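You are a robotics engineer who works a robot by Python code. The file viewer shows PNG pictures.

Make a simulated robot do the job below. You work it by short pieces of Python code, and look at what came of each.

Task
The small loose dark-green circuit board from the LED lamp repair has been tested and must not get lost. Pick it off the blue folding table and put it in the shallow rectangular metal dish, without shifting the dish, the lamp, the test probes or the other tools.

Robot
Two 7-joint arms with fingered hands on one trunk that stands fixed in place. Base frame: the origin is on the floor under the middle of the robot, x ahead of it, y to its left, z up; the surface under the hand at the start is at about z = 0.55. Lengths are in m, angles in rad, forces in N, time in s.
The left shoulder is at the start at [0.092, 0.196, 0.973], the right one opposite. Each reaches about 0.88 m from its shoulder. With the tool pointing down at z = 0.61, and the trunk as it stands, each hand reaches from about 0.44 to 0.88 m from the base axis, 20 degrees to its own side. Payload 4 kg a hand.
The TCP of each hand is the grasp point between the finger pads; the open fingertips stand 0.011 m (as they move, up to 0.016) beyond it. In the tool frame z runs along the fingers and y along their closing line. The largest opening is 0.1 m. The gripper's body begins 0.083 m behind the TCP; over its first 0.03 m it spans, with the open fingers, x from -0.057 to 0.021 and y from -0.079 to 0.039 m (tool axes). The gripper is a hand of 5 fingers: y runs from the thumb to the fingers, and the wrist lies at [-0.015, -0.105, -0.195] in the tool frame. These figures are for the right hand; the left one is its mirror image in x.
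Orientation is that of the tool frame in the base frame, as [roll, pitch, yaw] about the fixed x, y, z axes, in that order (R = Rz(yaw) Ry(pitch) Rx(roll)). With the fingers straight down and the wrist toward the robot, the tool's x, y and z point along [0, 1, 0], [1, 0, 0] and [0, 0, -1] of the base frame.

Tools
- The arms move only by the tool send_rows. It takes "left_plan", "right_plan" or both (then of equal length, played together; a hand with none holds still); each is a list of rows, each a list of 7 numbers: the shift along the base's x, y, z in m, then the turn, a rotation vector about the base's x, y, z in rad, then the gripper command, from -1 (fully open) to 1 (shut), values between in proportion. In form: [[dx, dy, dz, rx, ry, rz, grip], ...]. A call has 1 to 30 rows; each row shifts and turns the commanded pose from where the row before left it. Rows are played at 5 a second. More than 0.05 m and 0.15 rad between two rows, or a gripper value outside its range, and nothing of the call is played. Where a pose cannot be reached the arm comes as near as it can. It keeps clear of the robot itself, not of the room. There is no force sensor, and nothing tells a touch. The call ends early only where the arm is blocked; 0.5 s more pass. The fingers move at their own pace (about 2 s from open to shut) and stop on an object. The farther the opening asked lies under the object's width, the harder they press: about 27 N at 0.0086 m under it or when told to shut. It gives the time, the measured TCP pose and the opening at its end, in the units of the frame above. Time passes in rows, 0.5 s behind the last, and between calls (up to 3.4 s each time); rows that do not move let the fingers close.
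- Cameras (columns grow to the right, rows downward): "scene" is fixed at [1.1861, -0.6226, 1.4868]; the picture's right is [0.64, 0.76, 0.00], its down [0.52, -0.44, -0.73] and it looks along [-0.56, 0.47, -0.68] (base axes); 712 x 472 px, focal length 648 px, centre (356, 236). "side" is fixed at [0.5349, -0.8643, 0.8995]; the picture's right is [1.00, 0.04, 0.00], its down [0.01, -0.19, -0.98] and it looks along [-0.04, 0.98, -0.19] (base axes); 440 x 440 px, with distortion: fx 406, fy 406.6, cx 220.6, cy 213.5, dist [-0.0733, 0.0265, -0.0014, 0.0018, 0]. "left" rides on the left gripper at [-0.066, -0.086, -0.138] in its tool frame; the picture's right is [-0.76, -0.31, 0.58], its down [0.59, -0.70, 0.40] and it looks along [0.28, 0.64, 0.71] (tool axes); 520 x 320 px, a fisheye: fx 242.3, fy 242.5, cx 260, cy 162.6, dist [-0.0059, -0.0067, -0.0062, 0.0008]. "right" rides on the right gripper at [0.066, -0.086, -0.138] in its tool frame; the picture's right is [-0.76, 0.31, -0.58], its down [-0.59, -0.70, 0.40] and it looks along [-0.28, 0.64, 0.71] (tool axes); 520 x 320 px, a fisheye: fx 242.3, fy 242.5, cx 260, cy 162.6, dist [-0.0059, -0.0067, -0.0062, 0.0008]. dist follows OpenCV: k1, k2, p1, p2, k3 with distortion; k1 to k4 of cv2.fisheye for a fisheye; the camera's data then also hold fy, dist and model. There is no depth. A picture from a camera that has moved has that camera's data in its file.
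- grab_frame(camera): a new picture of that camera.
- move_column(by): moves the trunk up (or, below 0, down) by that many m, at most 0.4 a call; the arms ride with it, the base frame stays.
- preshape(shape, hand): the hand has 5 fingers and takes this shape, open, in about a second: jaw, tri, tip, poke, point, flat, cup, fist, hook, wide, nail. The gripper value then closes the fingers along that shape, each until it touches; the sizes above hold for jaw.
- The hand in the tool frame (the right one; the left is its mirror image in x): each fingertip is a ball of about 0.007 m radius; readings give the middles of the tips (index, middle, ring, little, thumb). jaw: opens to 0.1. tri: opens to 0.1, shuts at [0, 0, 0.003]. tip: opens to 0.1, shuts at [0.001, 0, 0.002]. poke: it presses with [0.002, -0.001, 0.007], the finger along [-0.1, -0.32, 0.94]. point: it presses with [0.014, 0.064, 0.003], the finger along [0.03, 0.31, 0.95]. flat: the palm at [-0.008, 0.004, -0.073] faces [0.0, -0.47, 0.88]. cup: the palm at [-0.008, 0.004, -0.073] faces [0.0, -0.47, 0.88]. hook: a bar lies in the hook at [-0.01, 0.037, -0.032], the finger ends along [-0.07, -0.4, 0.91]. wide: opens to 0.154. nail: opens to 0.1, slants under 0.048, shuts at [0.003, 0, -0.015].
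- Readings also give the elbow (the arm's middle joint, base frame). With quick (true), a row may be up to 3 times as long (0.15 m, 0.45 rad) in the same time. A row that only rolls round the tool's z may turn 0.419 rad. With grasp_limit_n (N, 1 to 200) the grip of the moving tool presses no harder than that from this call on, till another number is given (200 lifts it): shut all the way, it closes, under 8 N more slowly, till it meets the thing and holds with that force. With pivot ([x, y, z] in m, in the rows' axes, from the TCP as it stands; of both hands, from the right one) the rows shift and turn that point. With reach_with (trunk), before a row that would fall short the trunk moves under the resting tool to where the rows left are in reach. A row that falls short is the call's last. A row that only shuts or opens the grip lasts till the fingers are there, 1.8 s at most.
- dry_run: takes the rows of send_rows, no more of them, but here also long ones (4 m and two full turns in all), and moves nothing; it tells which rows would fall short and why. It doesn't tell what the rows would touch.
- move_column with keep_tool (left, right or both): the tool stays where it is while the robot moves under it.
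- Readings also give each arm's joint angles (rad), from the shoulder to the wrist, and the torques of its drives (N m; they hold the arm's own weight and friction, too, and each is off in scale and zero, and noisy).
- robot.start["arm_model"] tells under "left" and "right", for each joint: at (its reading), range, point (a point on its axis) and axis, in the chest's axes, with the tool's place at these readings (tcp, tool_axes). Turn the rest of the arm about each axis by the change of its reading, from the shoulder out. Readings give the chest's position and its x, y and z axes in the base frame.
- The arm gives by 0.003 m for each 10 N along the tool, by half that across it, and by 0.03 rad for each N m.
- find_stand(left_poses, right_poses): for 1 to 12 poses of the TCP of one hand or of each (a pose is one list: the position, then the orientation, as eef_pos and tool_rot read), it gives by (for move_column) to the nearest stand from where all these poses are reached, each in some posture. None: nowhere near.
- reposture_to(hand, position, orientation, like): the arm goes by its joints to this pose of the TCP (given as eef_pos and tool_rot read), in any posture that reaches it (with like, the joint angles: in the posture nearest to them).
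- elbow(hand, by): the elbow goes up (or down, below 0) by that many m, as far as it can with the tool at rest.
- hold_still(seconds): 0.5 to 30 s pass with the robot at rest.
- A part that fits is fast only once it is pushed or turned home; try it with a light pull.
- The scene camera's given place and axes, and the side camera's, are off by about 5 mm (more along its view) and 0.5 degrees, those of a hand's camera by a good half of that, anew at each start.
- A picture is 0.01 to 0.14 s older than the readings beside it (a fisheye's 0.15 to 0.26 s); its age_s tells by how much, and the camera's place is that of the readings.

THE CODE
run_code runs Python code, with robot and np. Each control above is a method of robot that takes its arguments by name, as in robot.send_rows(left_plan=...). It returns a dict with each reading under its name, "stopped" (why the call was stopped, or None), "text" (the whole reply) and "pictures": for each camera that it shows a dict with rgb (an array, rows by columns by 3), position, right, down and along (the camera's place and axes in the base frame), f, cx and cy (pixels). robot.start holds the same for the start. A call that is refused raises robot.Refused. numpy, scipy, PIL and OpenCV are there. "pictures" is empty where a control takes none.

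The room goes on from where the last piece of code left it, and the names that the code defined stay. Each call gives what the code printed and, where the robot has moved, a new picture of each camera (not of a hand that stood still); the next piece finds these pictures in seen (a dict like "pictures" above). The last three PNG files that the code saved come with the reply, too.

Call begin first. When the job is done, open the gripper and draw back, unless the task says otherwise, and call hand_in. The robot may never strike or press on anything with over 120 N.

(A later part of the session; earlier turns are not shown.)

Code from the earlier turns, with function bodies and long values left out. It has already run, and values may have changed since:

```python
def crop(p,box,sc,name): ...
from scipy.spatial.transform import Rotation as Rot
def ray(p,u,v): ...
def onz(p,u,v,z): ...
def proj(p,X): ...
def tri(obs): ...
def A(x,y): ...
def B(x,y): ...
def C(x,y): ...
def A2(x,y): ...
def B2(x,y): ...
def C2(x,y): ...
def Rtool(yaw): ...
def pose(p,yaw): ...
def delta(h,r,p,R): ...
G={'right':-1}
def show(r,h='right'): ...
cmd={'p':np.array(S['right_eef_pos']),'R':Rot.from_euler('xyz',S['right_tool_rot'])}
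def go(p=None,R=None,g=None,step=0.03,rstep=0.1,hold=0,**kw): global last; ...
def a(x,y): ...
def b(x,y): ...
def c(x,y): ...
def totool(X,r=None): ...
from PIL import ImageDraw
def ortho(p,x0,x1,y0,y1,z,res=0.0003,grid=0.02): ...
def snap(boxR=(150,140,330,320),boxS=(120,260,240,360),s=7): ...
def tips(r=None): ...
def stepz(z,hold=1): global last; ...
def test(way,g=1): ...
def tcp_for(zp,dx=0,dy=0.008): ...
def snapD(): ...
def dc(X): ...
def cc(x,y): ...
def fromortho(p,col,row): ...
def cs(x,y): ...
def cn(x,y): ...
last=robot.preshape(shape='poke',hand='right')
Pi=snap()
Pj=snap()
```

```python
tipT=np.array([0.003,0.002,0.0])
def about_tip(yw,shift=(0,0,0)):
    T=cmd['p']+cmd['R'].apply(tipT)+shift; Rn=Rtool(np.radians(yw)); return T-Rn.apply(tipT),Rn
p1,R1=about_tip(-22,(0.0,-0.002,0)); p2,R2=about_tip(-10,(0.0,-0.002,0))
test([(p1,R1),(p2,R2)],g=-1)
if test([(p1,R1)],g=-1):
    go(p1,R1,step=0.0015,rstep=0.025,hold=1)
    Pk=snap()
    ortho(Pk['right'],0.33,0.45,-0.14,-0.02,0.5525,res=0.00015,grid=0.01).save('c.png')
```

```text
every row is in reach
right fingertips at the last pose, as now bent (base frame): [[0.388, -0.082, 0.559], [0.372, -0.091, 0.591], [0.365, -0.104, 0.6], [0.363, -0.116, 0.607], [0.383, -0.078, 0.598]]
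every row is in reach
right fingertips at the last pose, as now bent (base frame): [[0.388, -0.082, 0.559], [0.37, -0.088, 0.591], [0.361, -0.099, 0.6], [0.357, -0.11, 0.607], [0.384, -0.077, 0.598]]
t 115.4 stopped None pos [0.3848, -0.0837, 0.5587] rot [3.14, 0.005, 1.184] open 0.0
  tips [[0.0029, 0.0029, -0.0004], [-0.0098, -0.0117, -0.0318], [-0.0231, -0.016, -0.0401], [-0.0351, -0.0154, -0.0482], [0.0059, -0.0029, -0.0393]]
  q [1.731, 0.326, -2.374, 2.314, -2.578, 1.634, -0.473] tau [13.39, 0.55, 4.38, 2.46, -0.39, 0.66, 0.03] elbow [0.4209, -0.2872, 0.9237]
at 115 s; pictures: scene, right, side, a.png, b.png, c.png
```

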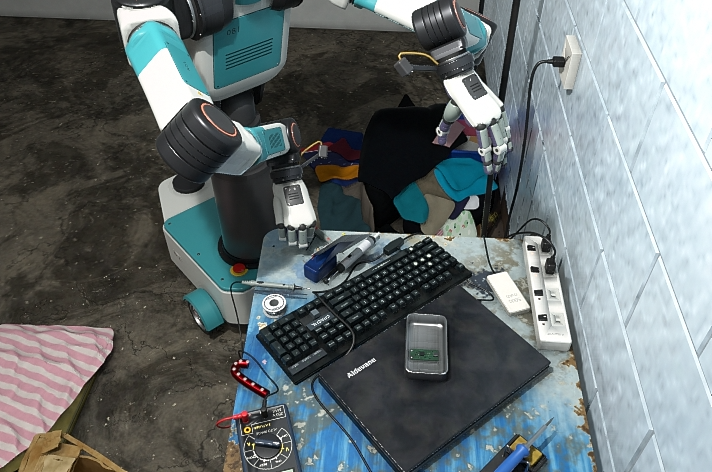

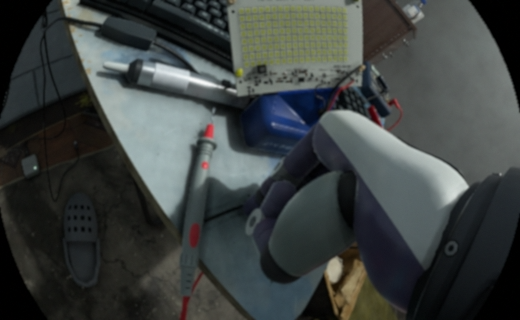

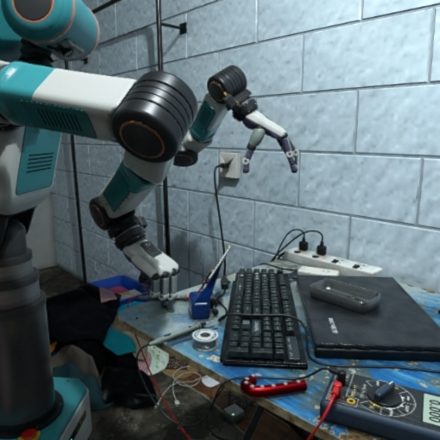

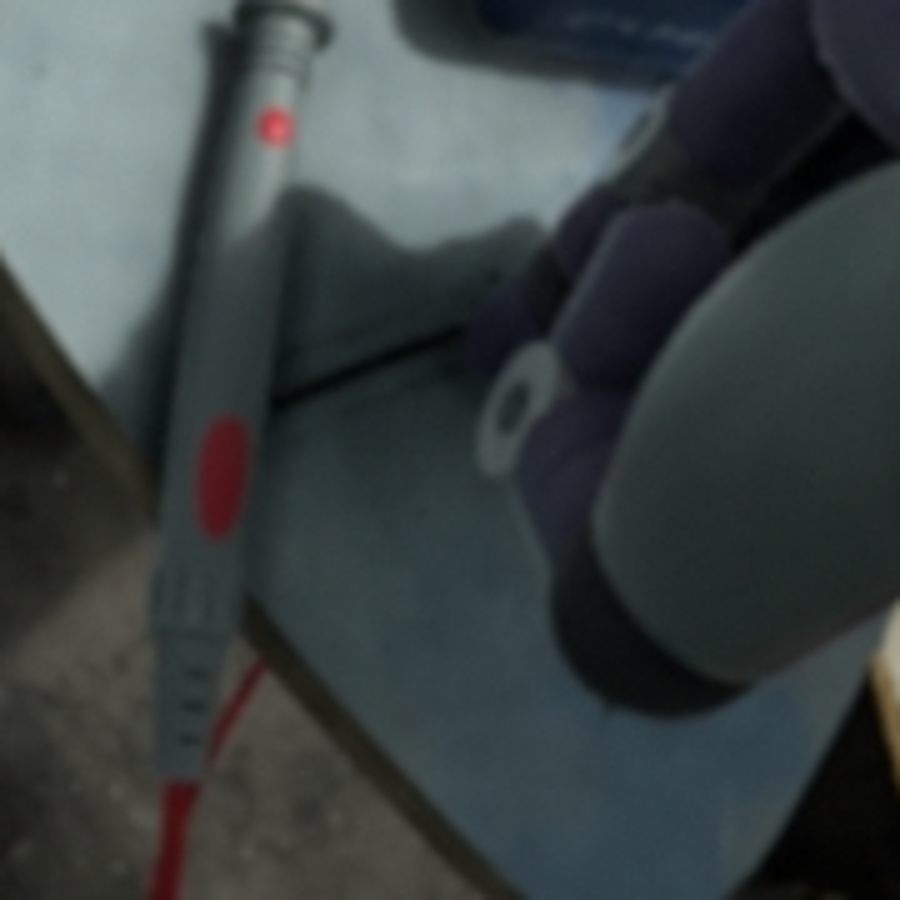

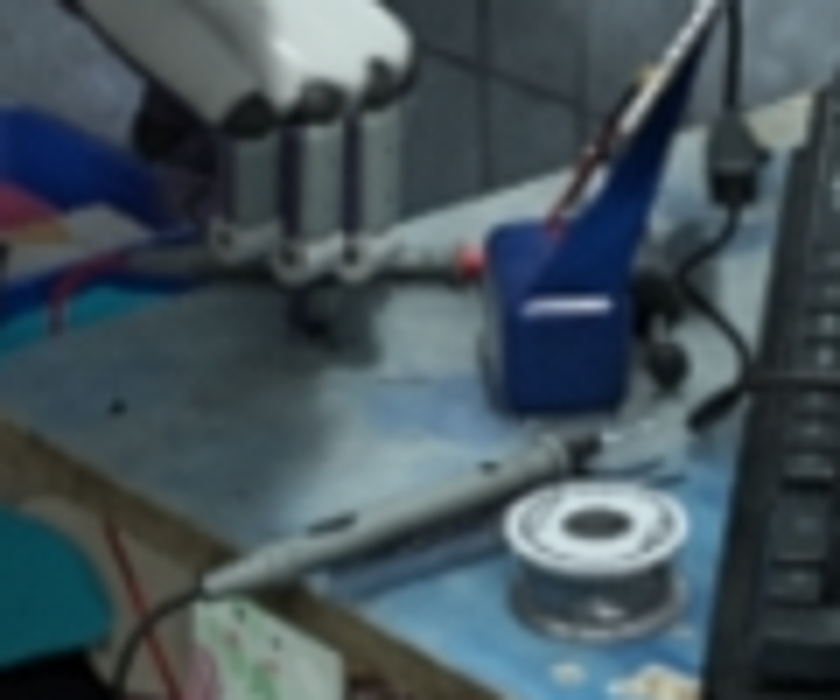

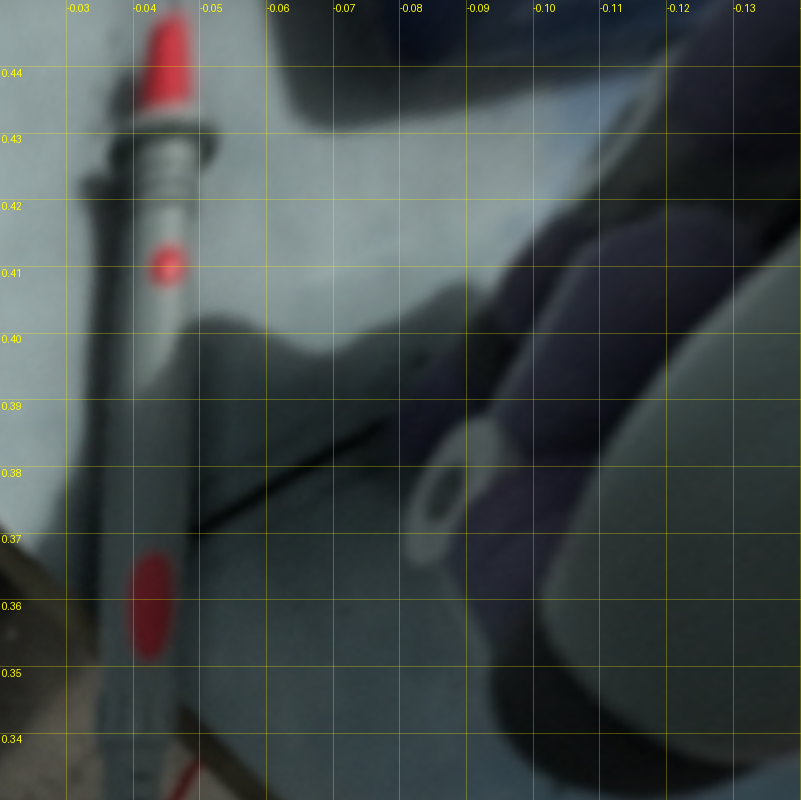

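```python
go(cmd['p']+[-0.003,-0.002,0.003],step=0.002)
go(cmd['p']+[0,0,0.012],step=0.004)
go([0.385,-0.10,0.615],Rtool(np.radians(-37)),step=0.012,rstep=0.06,hold=2)
Pl=snap()
ortho(Pl['right'],0.33,0.45,-0.14,-0.02,0.5525,res=0.00015,grid=0.01).save('c.png')
```

```text
t 116.3 stopped None pos [0.3816, -0.0857, 0.5608] rot [3.14, 0.005, 1.184] open 0.0
  tips [[0.0029, 0.0029, -0.0004], [-0.0098, -0.0117, -0.0318], [-0.0231, -0.016, -0.0401], [-0.0351, -0.0154, -0.0482], [0.0059, -0.0029, -0.0393]]
  q [1.735, 0.332, -2.374, 2.33, -2.576, 1.642, -0.469] tau [14.1, 0.57, 4.33, 2.37, -0.34, 0.62, 0.02] elbow [0.4198, -0.2881, 0.9278]
t 117.3 stopped None pos [0.3813, -0.0851, 0.5735] rot [3.14, 0.003, 1.184] open 0.0
  tips [[0.0029, 0.0029, -0.0004], [-0.0098, -0.0117, -0.0318], [-0.0231, -0.016, -0.0401], [-0.0351, -0.0154, -0.0482], [0.0059, -0.0029, -0.0393]]
  q [1.759, 0.34, -2.358, 2.358, -2.553, 1.653, -0.473] tau [13.71, -0.26, 4.5, 2.15, -0.31, 0.68, 0.01] elbow [0.4211, -0.2903, 0.9363]
t 118.7 stopped None pos [0.3869, -0.1003, 0.6165] rot [-3.139, 0.0, 0.925] open 0.0
  tips [[0.0029, 0.0029, -0.0004], [-0.0098, -0.0117, -0.0318], [-0.0231, -0.016, -0.0401], [-0.0351, -0.0154, -0.0482], [0.0059, -0.0029, -0.0393]]
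  q [1.798, 0.4, -2.208, 2.4, -2.316, 1.77, -0.358] tau [13.59, -0.31, 4.63, 1.5, -0.32, 0.61, -0.02] elbow [0.4202, -0.3064, 0.9503]
at 119 s; pictures: scene, right, side, a.png, b.png, c.png
```

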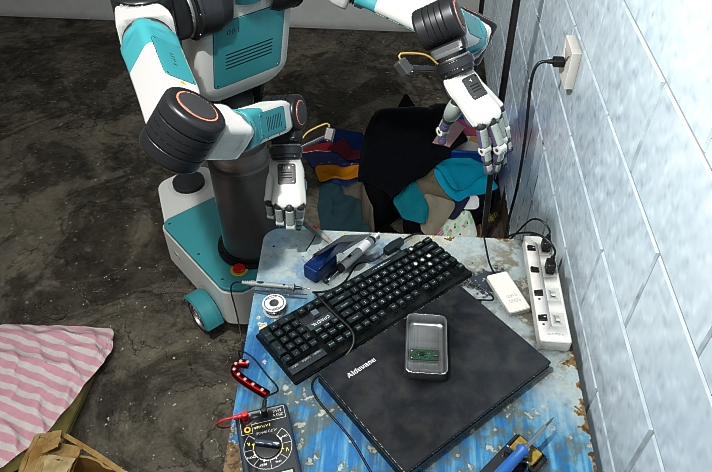

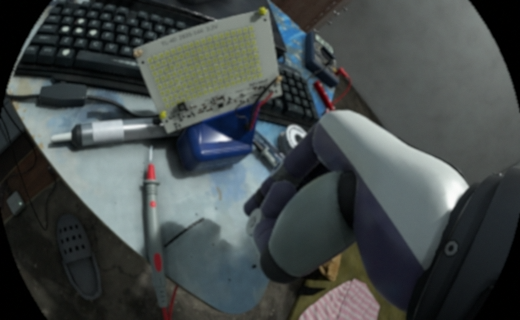

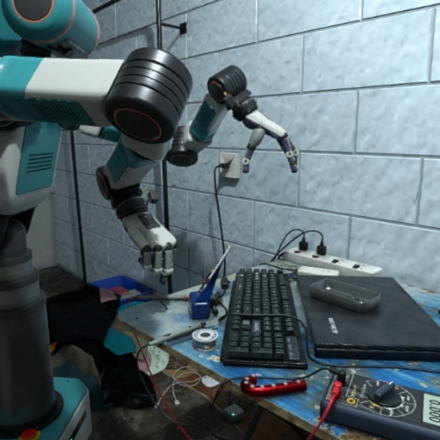

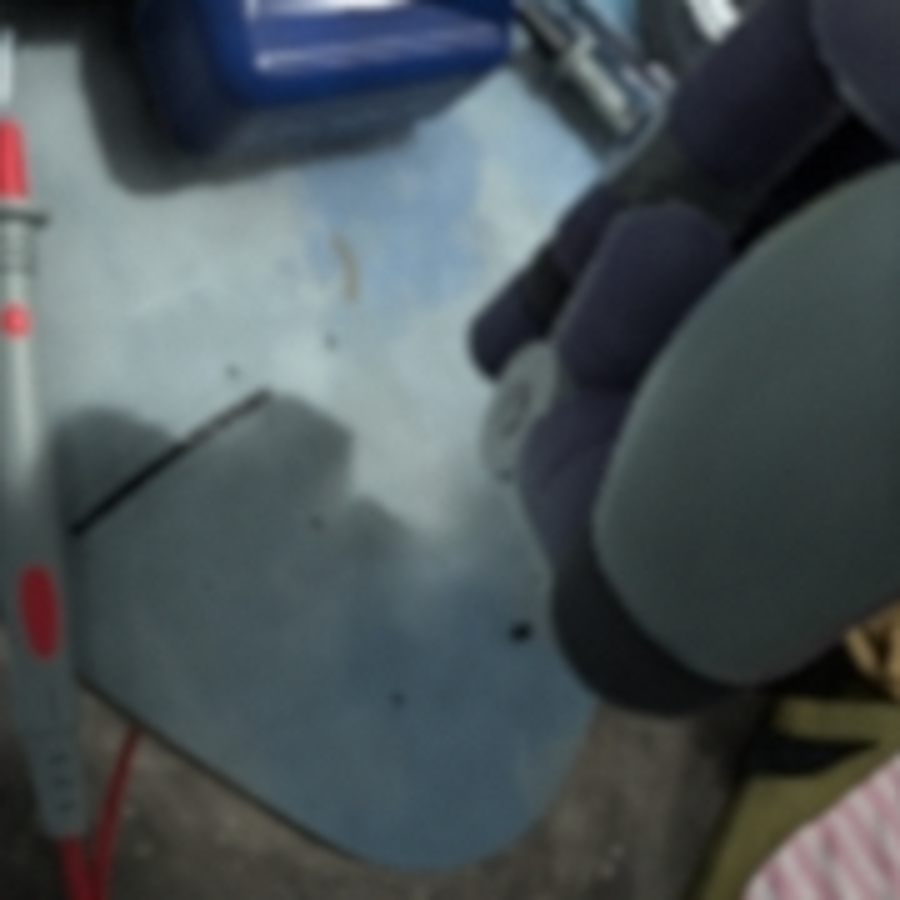

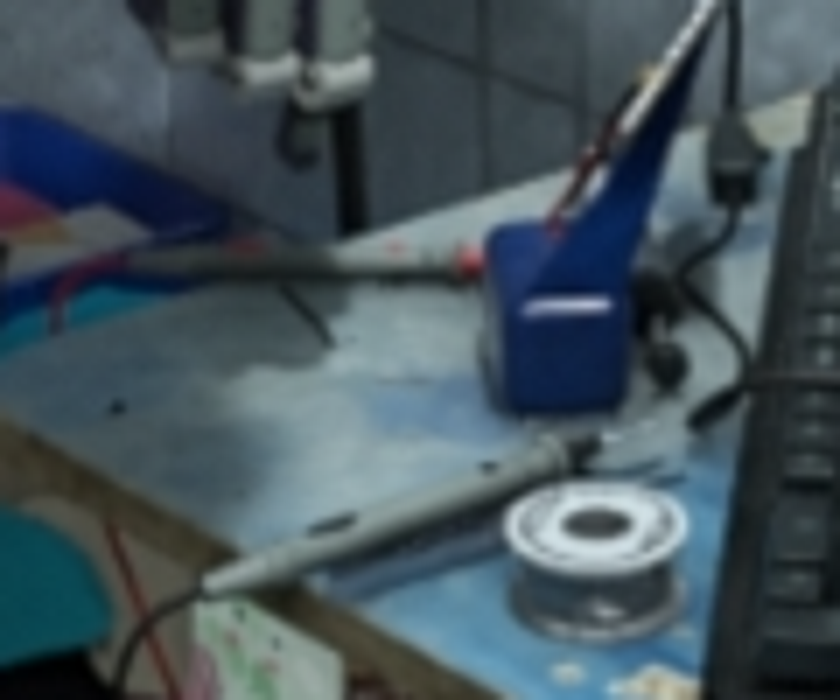

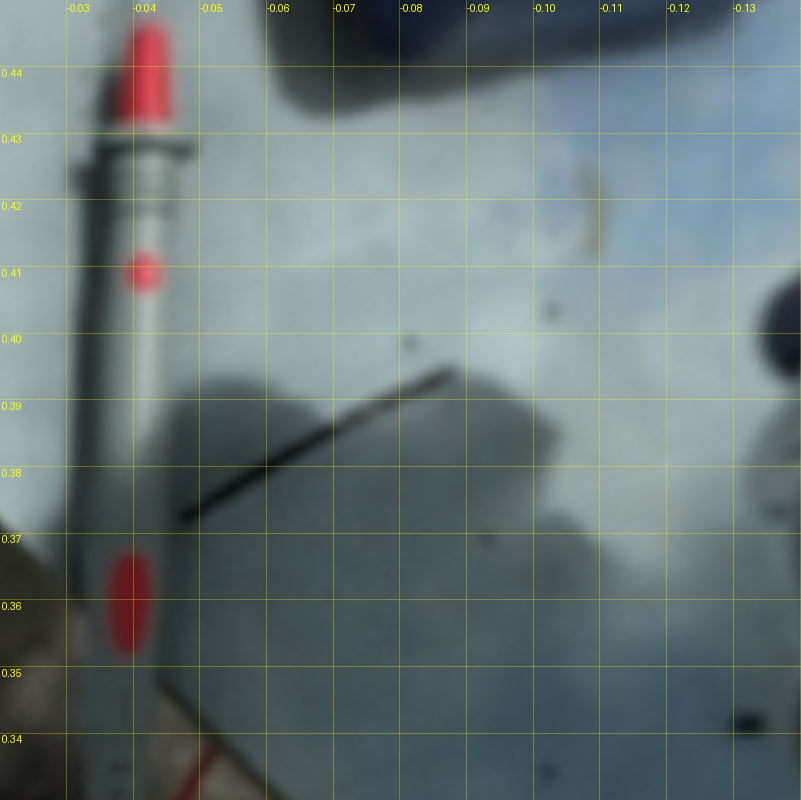

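```python
def tcp_tip(T,yw):
    Rn=Rtool(np.radians(yw)); return np.array(T)-Rn.apply(tipT),Rn
pa,Ra=tcp_tip([0.390,-0.082,0.585],-62); pb,Rb=tcp_tip([0.390,-0.082,0.565],-62); pc,Rc=tcp_tip([0.400,-0.092,0.560],-27)
if test([(pa,Ra),(pb,Rb),(pc,Rc)],g=-1):
    go(pa,Ra,step=0.008,rstep=0.06)
    go(pb,Rb,step=0.005,hold=2)
    def look():
        Pm=snap()
        im=ortho(Pm['right'],0.33,0.45,-0.14,-0.02,0.5525,res=0.00015,grid=0.01)
        d=ImageDraw.Draw(im); t=np.array(last['right_eef_pos'])+Rot.from_euler('xyz',last['right_tool_rot']).apply(tipT); print('tip',t)
        cx,cy=(-0.02-t[1])/0.00015,(0.45-t[0])/0.00015; d.ellipse([cx-5,cy-5,cx+5,cy+5],outline=(255,0,0))
        im.save('c.png'); print('tip px crop',(proj(Pm['right'],t)+.5-[150,140])*5)
        return Pm
    Pm=look()
```

```text
every row is in reach
right fingertips at the last pose, as now bent (base frame): [[0.4, -0.092, 0.561], [0.382, -0.096, 0.593], [0.372, -0.107, 0.602], [0.366, -0.118, 0.609], [0.397, -0.087, 0.6]]
t 120.8 stopped None pos [0.3858, -0.0815, 0.5859] rot [-3.139, 0.003, 0.484] open 0.0
  tips [[0.0029, 0.0029, -0.0004], [-0.0098, -0.0117, -0.0318], [-0.0231, -0.016, -0.0401], [-0.0351, -0.0154, -0.0482], [0.0059, -0.0029, -0.0393]]
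  q [1.695, 0.278, -2.126, 2.175, -2.047, 1.819, -0.031] tau [14.75, -0.02, 5.54, 1.82, -0.09, 0.74, -0.05] elbow [0.4243, -0.263, 0.9165]
t 122.1 stopped None pos [0.3863, -0.0821, 0.565] rot [3.141, 0.005, 0.489] open 0.0
  tips [[0.0029, 0.0029, -0.0004], [-0.0098, -0.0117, -0.0318], [-0.0231, -0.016, -0.0401], [-0.0351, -0.0154, -0.0482], [0.0059, -0.0029, -0.0393]]
  q [1.662, 0.265, -2.154, 2.133, -2.087, 1.794, -0.037] tau [14.62, -0.08, 5.5, 1.81, -0.06, 0.76, 0.0] elbow [0.4229, -0.2616, 0.9017]
tip [ 0.3899 -0.0825  0.565 ]
tip px crop [[518.7224 324.5734]]
at 122 s; pictures: scene, right, side, a.png, b.png, c.png
```

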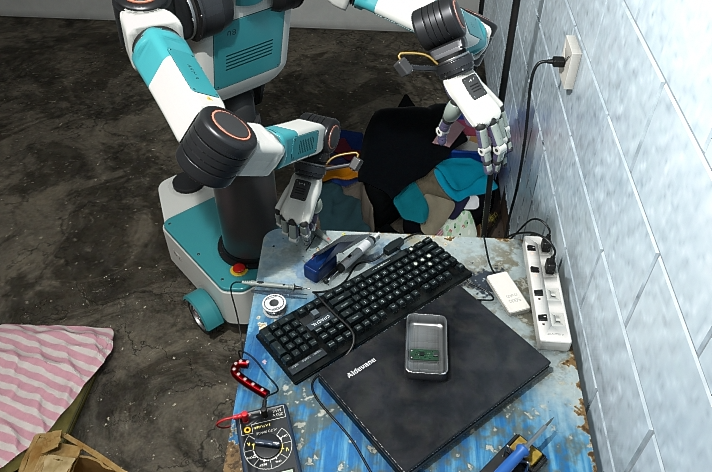

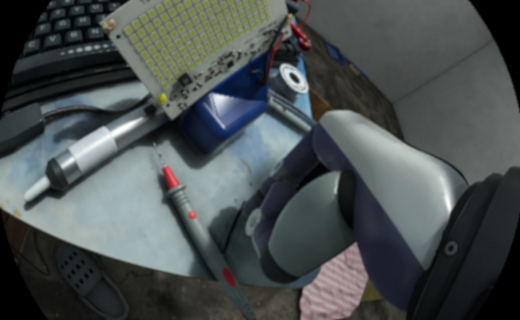

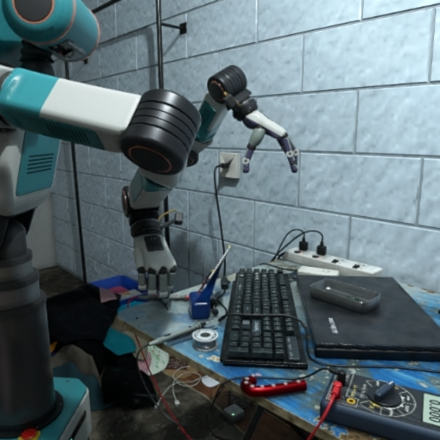

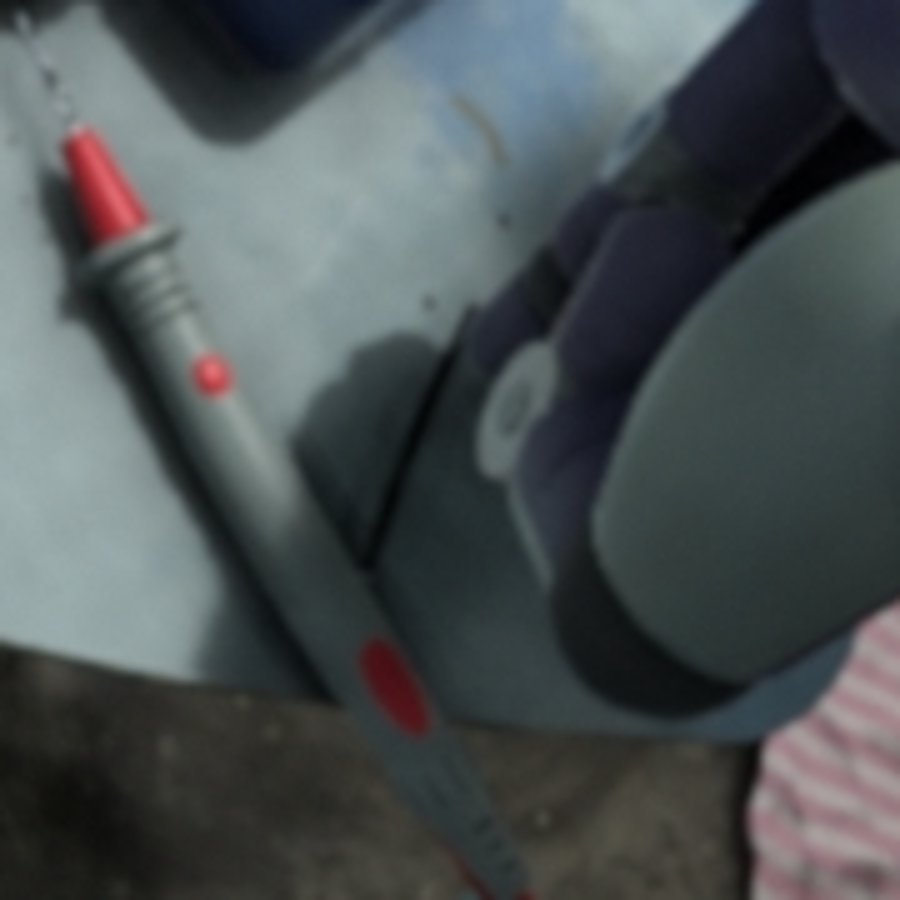

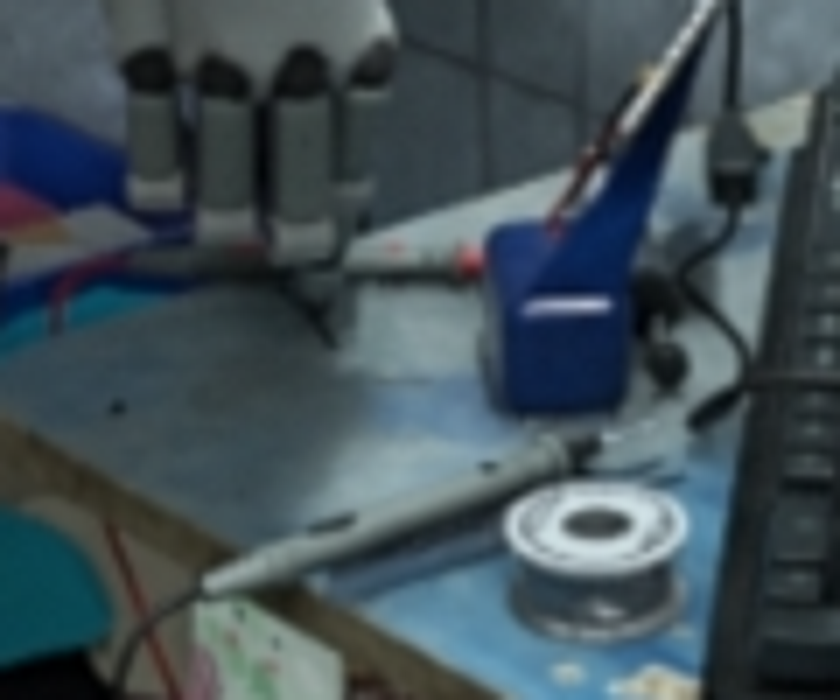

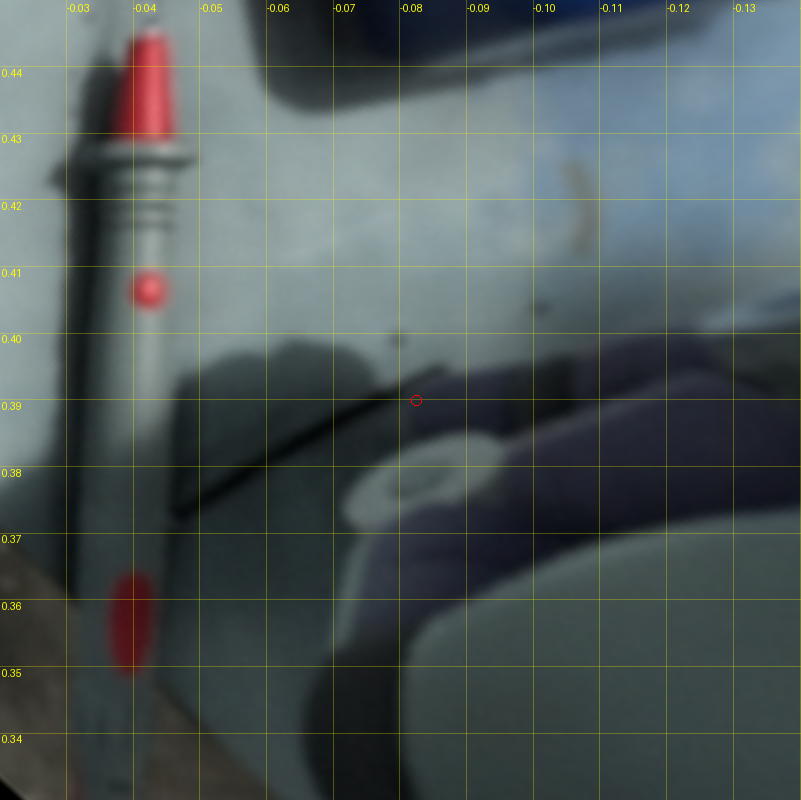

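```python
go(cmd['p']+[0.0015,0.0007,-0.002],step=0.002,hold=1)
for z in [0.562,0.561,0.560,0.559,0.558]:
    e=stepz(z)
    if last['right_joint torques'][5]<0.45: break
Pn=look()
```

```text
t 122.9 stopped None pos [0.3893, -0.0816, 0.5626] rot [-3.141, 0.004, 0.485] open 0.0
  tips [[0.0029, 0.0029, -0.0004], [-0.0098, -0.0117, -0.0318], [-0.0231, -0.016, -0.0401], [-0.0351, -0.0154, -0.0482], [0.0059, -0.0029, -0.0393]]
  q [1.658, 0.264, -2.155, 2.124, -2.091, 1.789, -0.042] tau [14.12, -0.46, 5.62, 1.46, 0.0, 0.69, -0.01] elbow [0.4219, -0.2605, 0.8997]
0.5620 [0.3874, -0.0824, 0.5636] err 0.0016 [-3.14, 0.002, 0.489] [0.0029, 0.0029, -0.0004] [0.0059, -0.0029, -0.0393] [14.37, 0.4, 5.35, 1.81, -0.06, 0.71, 0.02] None
0.5610 [0.3883, -0.0812, 0.5614] err 0.0004 [-3.14, 0.004, 0.486] [0.0029, 0.0029, -0.0004] [0.0059, -0.0029, -0.0393] [14.35, -0.53, 5.3, 1.54, -0.1, 0.69, 0.01] None
0.5600 [0.3888, -0.0798, 0.56] err 0.0000 [-3.14, 0.003, 0.489] [0.0029, 0.0029, -0.0004] [0.0059, -0.0029, -0.0393] [14.62, 0.42, 4.96, 1.47, -0.13, 0.64, -0.04] None
0.5590 [0.3875, -0.082, 0.5592] err 0.0002 [-3.14, 0.003, 0.489] [0.0029, 0.0029, -0.0004] [0.0059, -0.0029, -0.0393] [14.12, 0.32, 5.21, 1.96, -0.11, 0.66, 0.04] None
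0.5580 [0.3866, -0.0805, 0.5596] err 0.0016 [-3.141, 0.003, 0.489] [0.0029, 0.0029, -0.0004] [0.0059, -0.0029, -0.0393] [13.79, 0.08, 4.91, 1.66, -0.01, 0.24, -0.04] None
tip [ 0.3902 -0.0809  0.5596]
tip px crop [[520.1487 330.4912]]
at 126 s; pictures: scene, right, side, a.png, b.png, c.png
```

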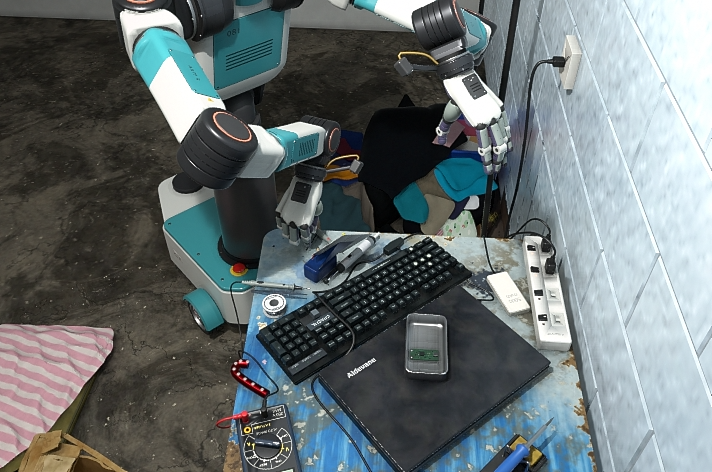

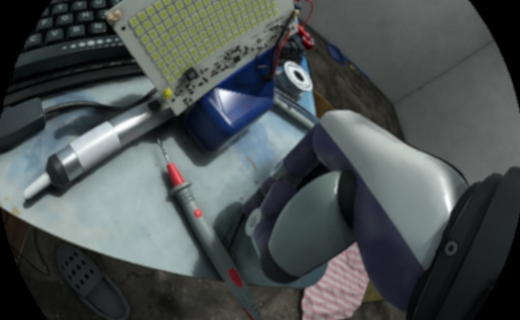

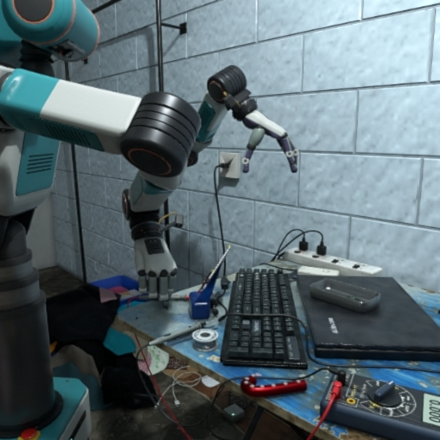

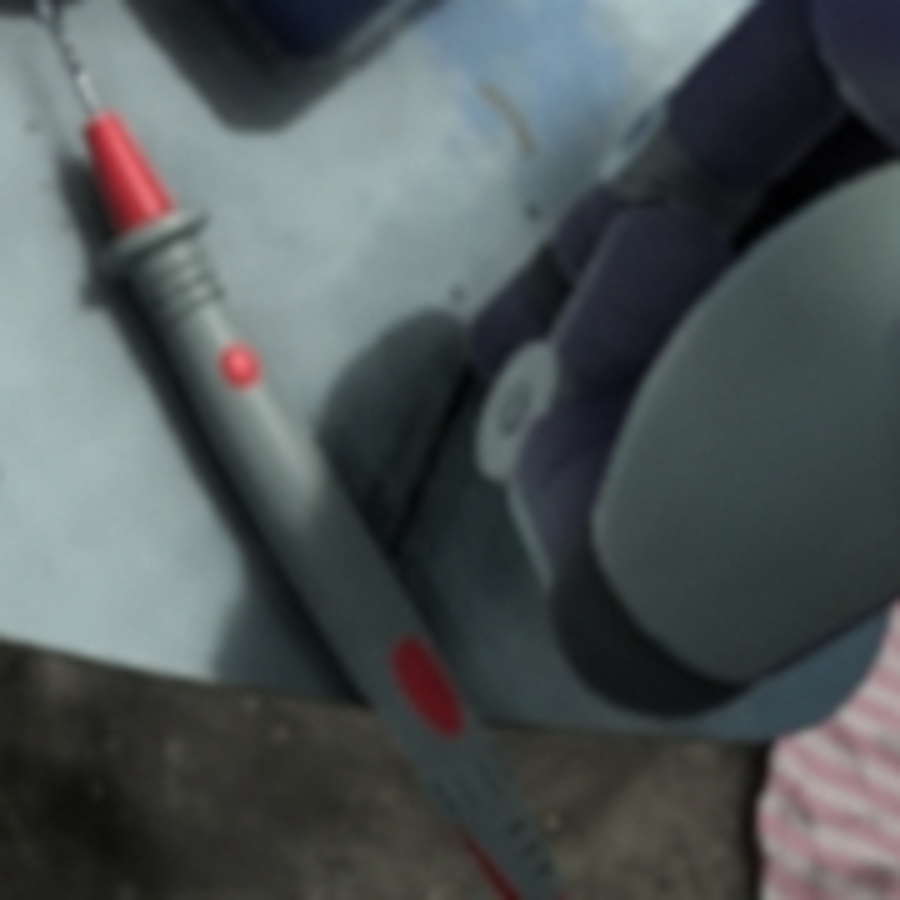

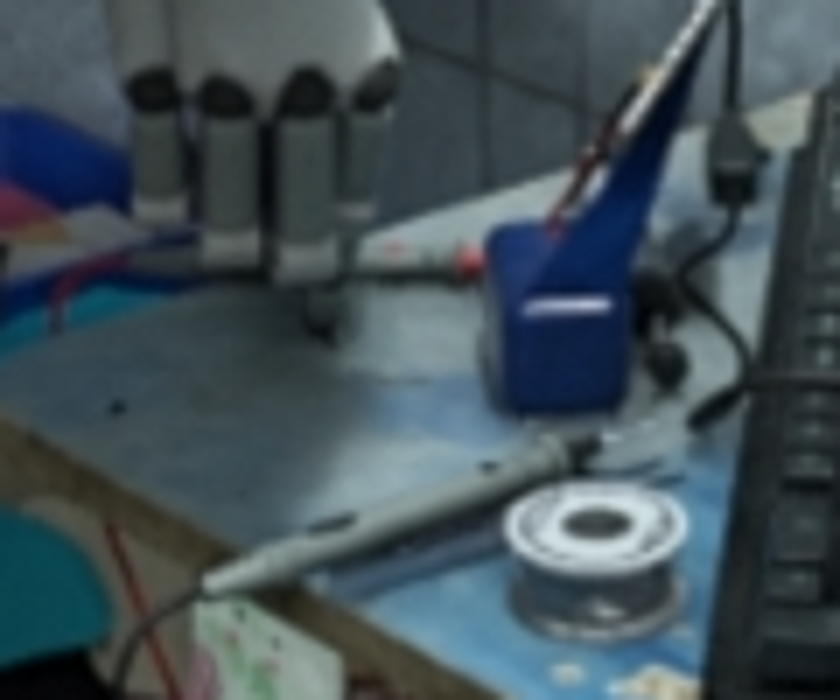

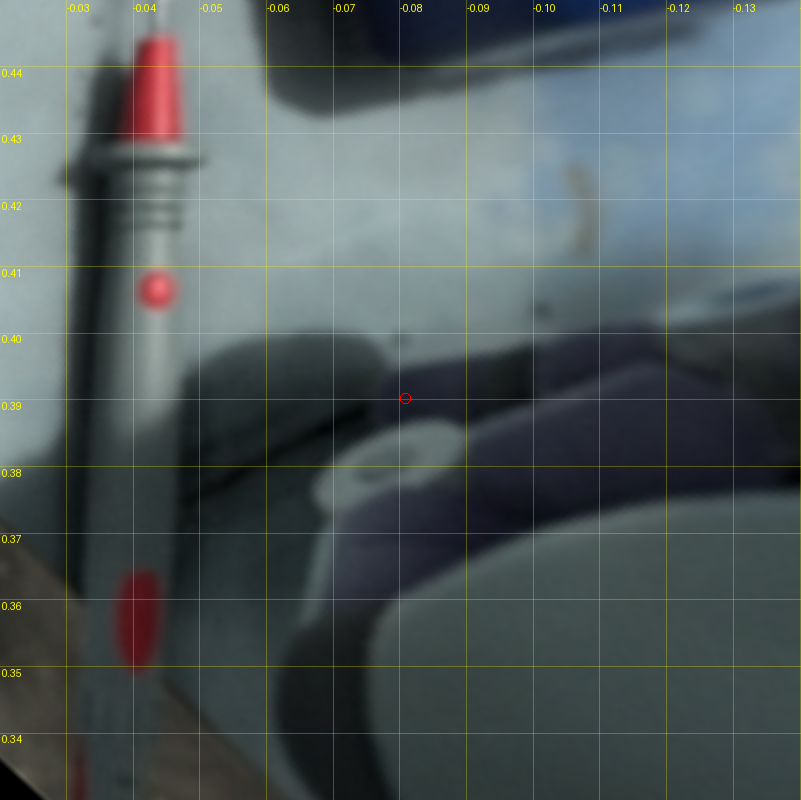

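```python
p1,R1=about_tip(-45,(0.004,-0.007,-0.0005))
go(p1,R1,step=0.001,rstep=0.03,hold=1)
Po=look()
```

```text
t 128.4 stopped None pos [0.3912, -0.0915, 0.5593] rot [3.141, 0.005, 0.778] open 0.0
  tips [[0.0029, 0.0029, -0.0004], [-0.0098, -0.0117, -0.0318], [-0.0231, -0.016, -0.0401], [-0.0351, -0.0154, -0.0482], [0.0059, -0.0029, -0.0393]]
  q [1.719, 0.281, -2.276, 2.211, -2.279, 1.703, -0.213] tau [13.42, 0.09, 4.17, 1.44, -0.02, 0.66, 0.0] elbow [0.4231, -0.2701, 0.922]
tip [ 0.3947 -0.0908  0.5593]
tip px crop [[524.8177 321.0476]]
at 129 s; pictures: scene, right, side, a.png, b.png, c.png
```

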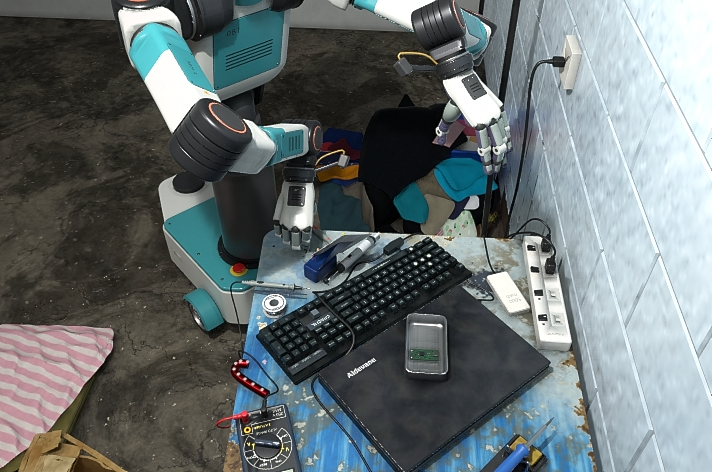

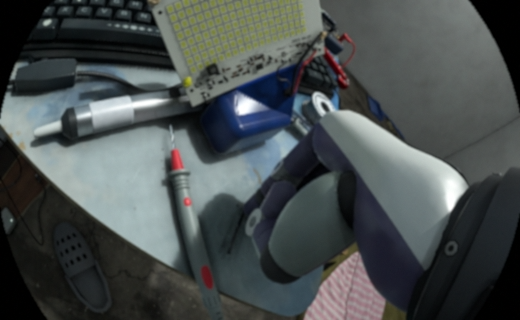

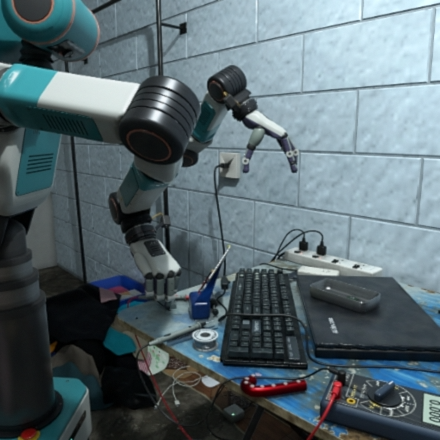

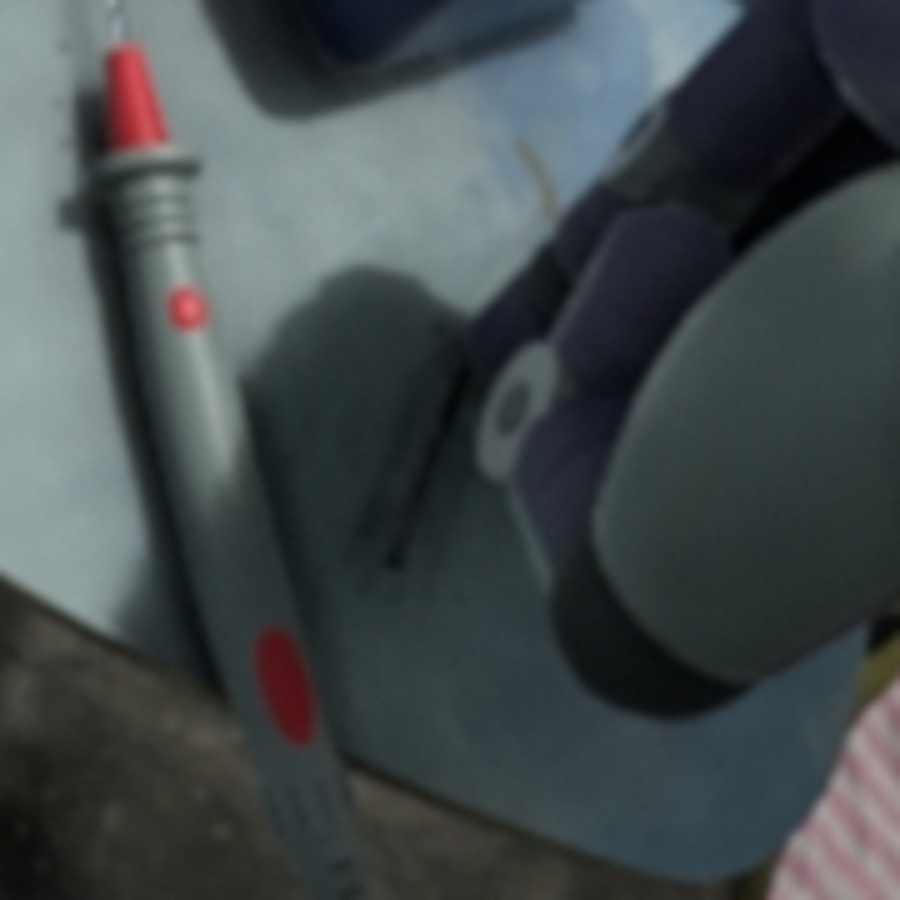

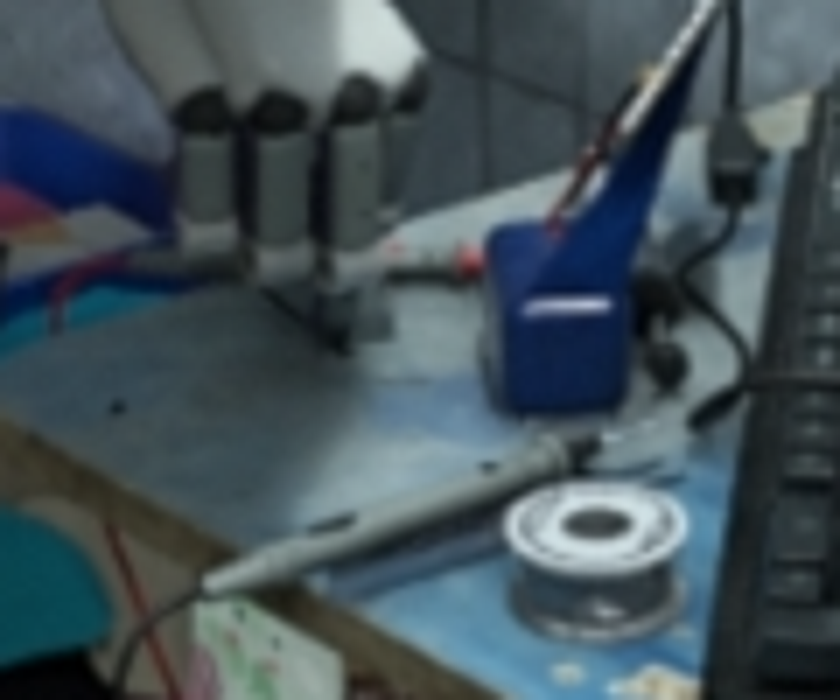

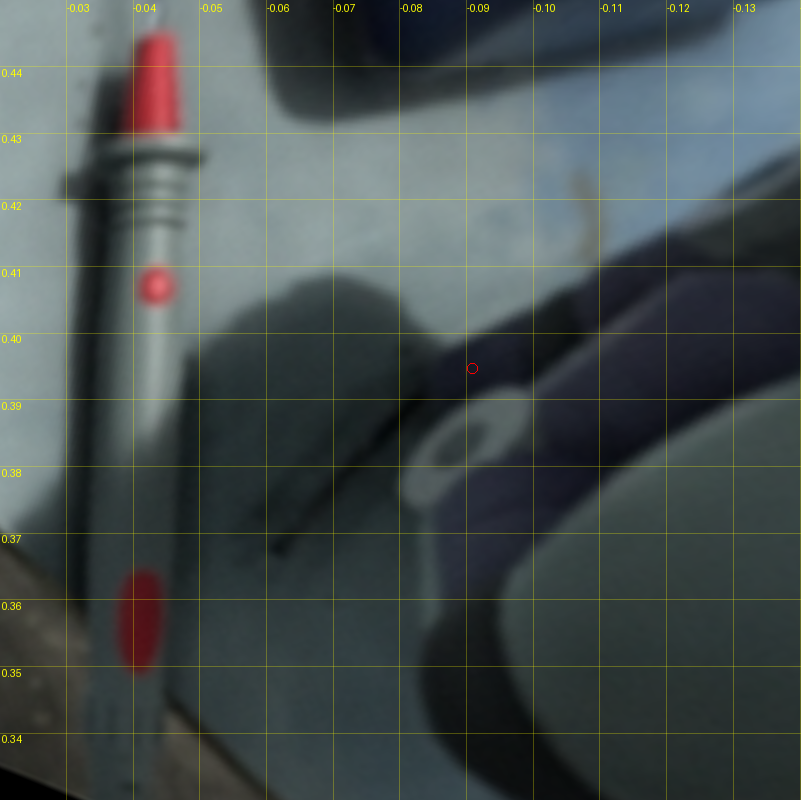

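```python
p1,R1=about_tip(-29,(0.003,0.009,0))
go(p1,R1,step=0.001,rstep=0.03,hold=1)
go(cmd['p']+[0,0,0.008],step=0.002)
go(cmd['p']+[-0.003,-0.003,0.012],step=0.005)
go([0.39,-0.10,0.63],Rtool(np.radians(-37)),step=0.012,rstep=0.06,hold=2)
Pq=snap()
ortho(Pq['right'],0.33,0.45,-0.14,-0.02,0.5525,res=0.00015,grid=0.01).save('c.png')
```

```text
t 131.0 stopped None pos [0.395, -0.0821, 0.559] rot [-3.141, 0.003, 1.066] open 0.0
  tips [[0.0033, 0.0016, 0.0004], [-0.0098, -0.0117, -0.0318], [-0.0231, -0.016, -0.0401], [-0.0351, -0.0154, -0.0482], [0.0059, -0.0029, -0.0393]]
  q [1.777, 0.269, -2.372, 2.267, -2.449, 1.609, -0.368] tau [14.12, 0.62, 4.37, 1.65, -0.2, 0.46, -0.01] elbow [0.4255, -0.2672, 0.9394]
t 132.3 stopped None pos [0.395, -0.081, 0.5674] rot [-3.141, 0.005, 1.063] open 0.0
  tips [[0.0032, 0.0025, -0.0001], [-0.0098, -0.0117, -0.0318], [-0.0231, -0.016, -0.0401], [-0.0351, -0.0154, -0.0482], [0.0059, -0.0029, -0.0393]]
  q [1.794, 0.276, -2.36, 2.285, -2.431, 1.616, -0.372] tau [14.58, 0.4, 4.41, 1.95, -0.39, 0.64, 0.03] elbow [0.4271, -0.2668, 0.9448]
t 133.1 stopped None pos [0.3926, -0.0847, 0.5791] rot [3.141, 0.001, 1.065] open 0.0
  tips [[0.0032, 0.0025, -0.0001], [-0.0098, -0.0117, -0.0318], [-0.0231, -0.016, -0.0401], [-0.0351, -0.0154, -0.0482], [0.0059, -0.0029, -0.0393]]
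  q [1.817, 0.288, -2.351, 2.323, -2.417, 1.63, -0.37] tau [14.17, 0.41, 4.7, 1.59, -0.19, 0.67, -0.03] elbow [0.4259, -0.2747, 0.9518]
t 135.0 stopped None pos [0.3882, -0.1014, 0.6306] rot [-3.139, 0.002, 0.926] open 0.0
  tips [[0.0032, 0.0025, -0.0001], [-0.0098, -0.0117, -0.0318], [-0.0231, -0.016, -0.0401], [-0.0351, -0.0154, -0.0482], [0.0059, -0.0029, -0.0393]]
  q [1.906, 0.365, -2.246, 2.423, -2.243, 1.707, -0.321] tau [14.49, 0.59, 4.78, 1.44, -0.32, 0.6, -0.02] elbow [0.4212, -0.298, 0.9821]
at 135 s; pictures: scene, right, side, a.png, b.png, c.png
```

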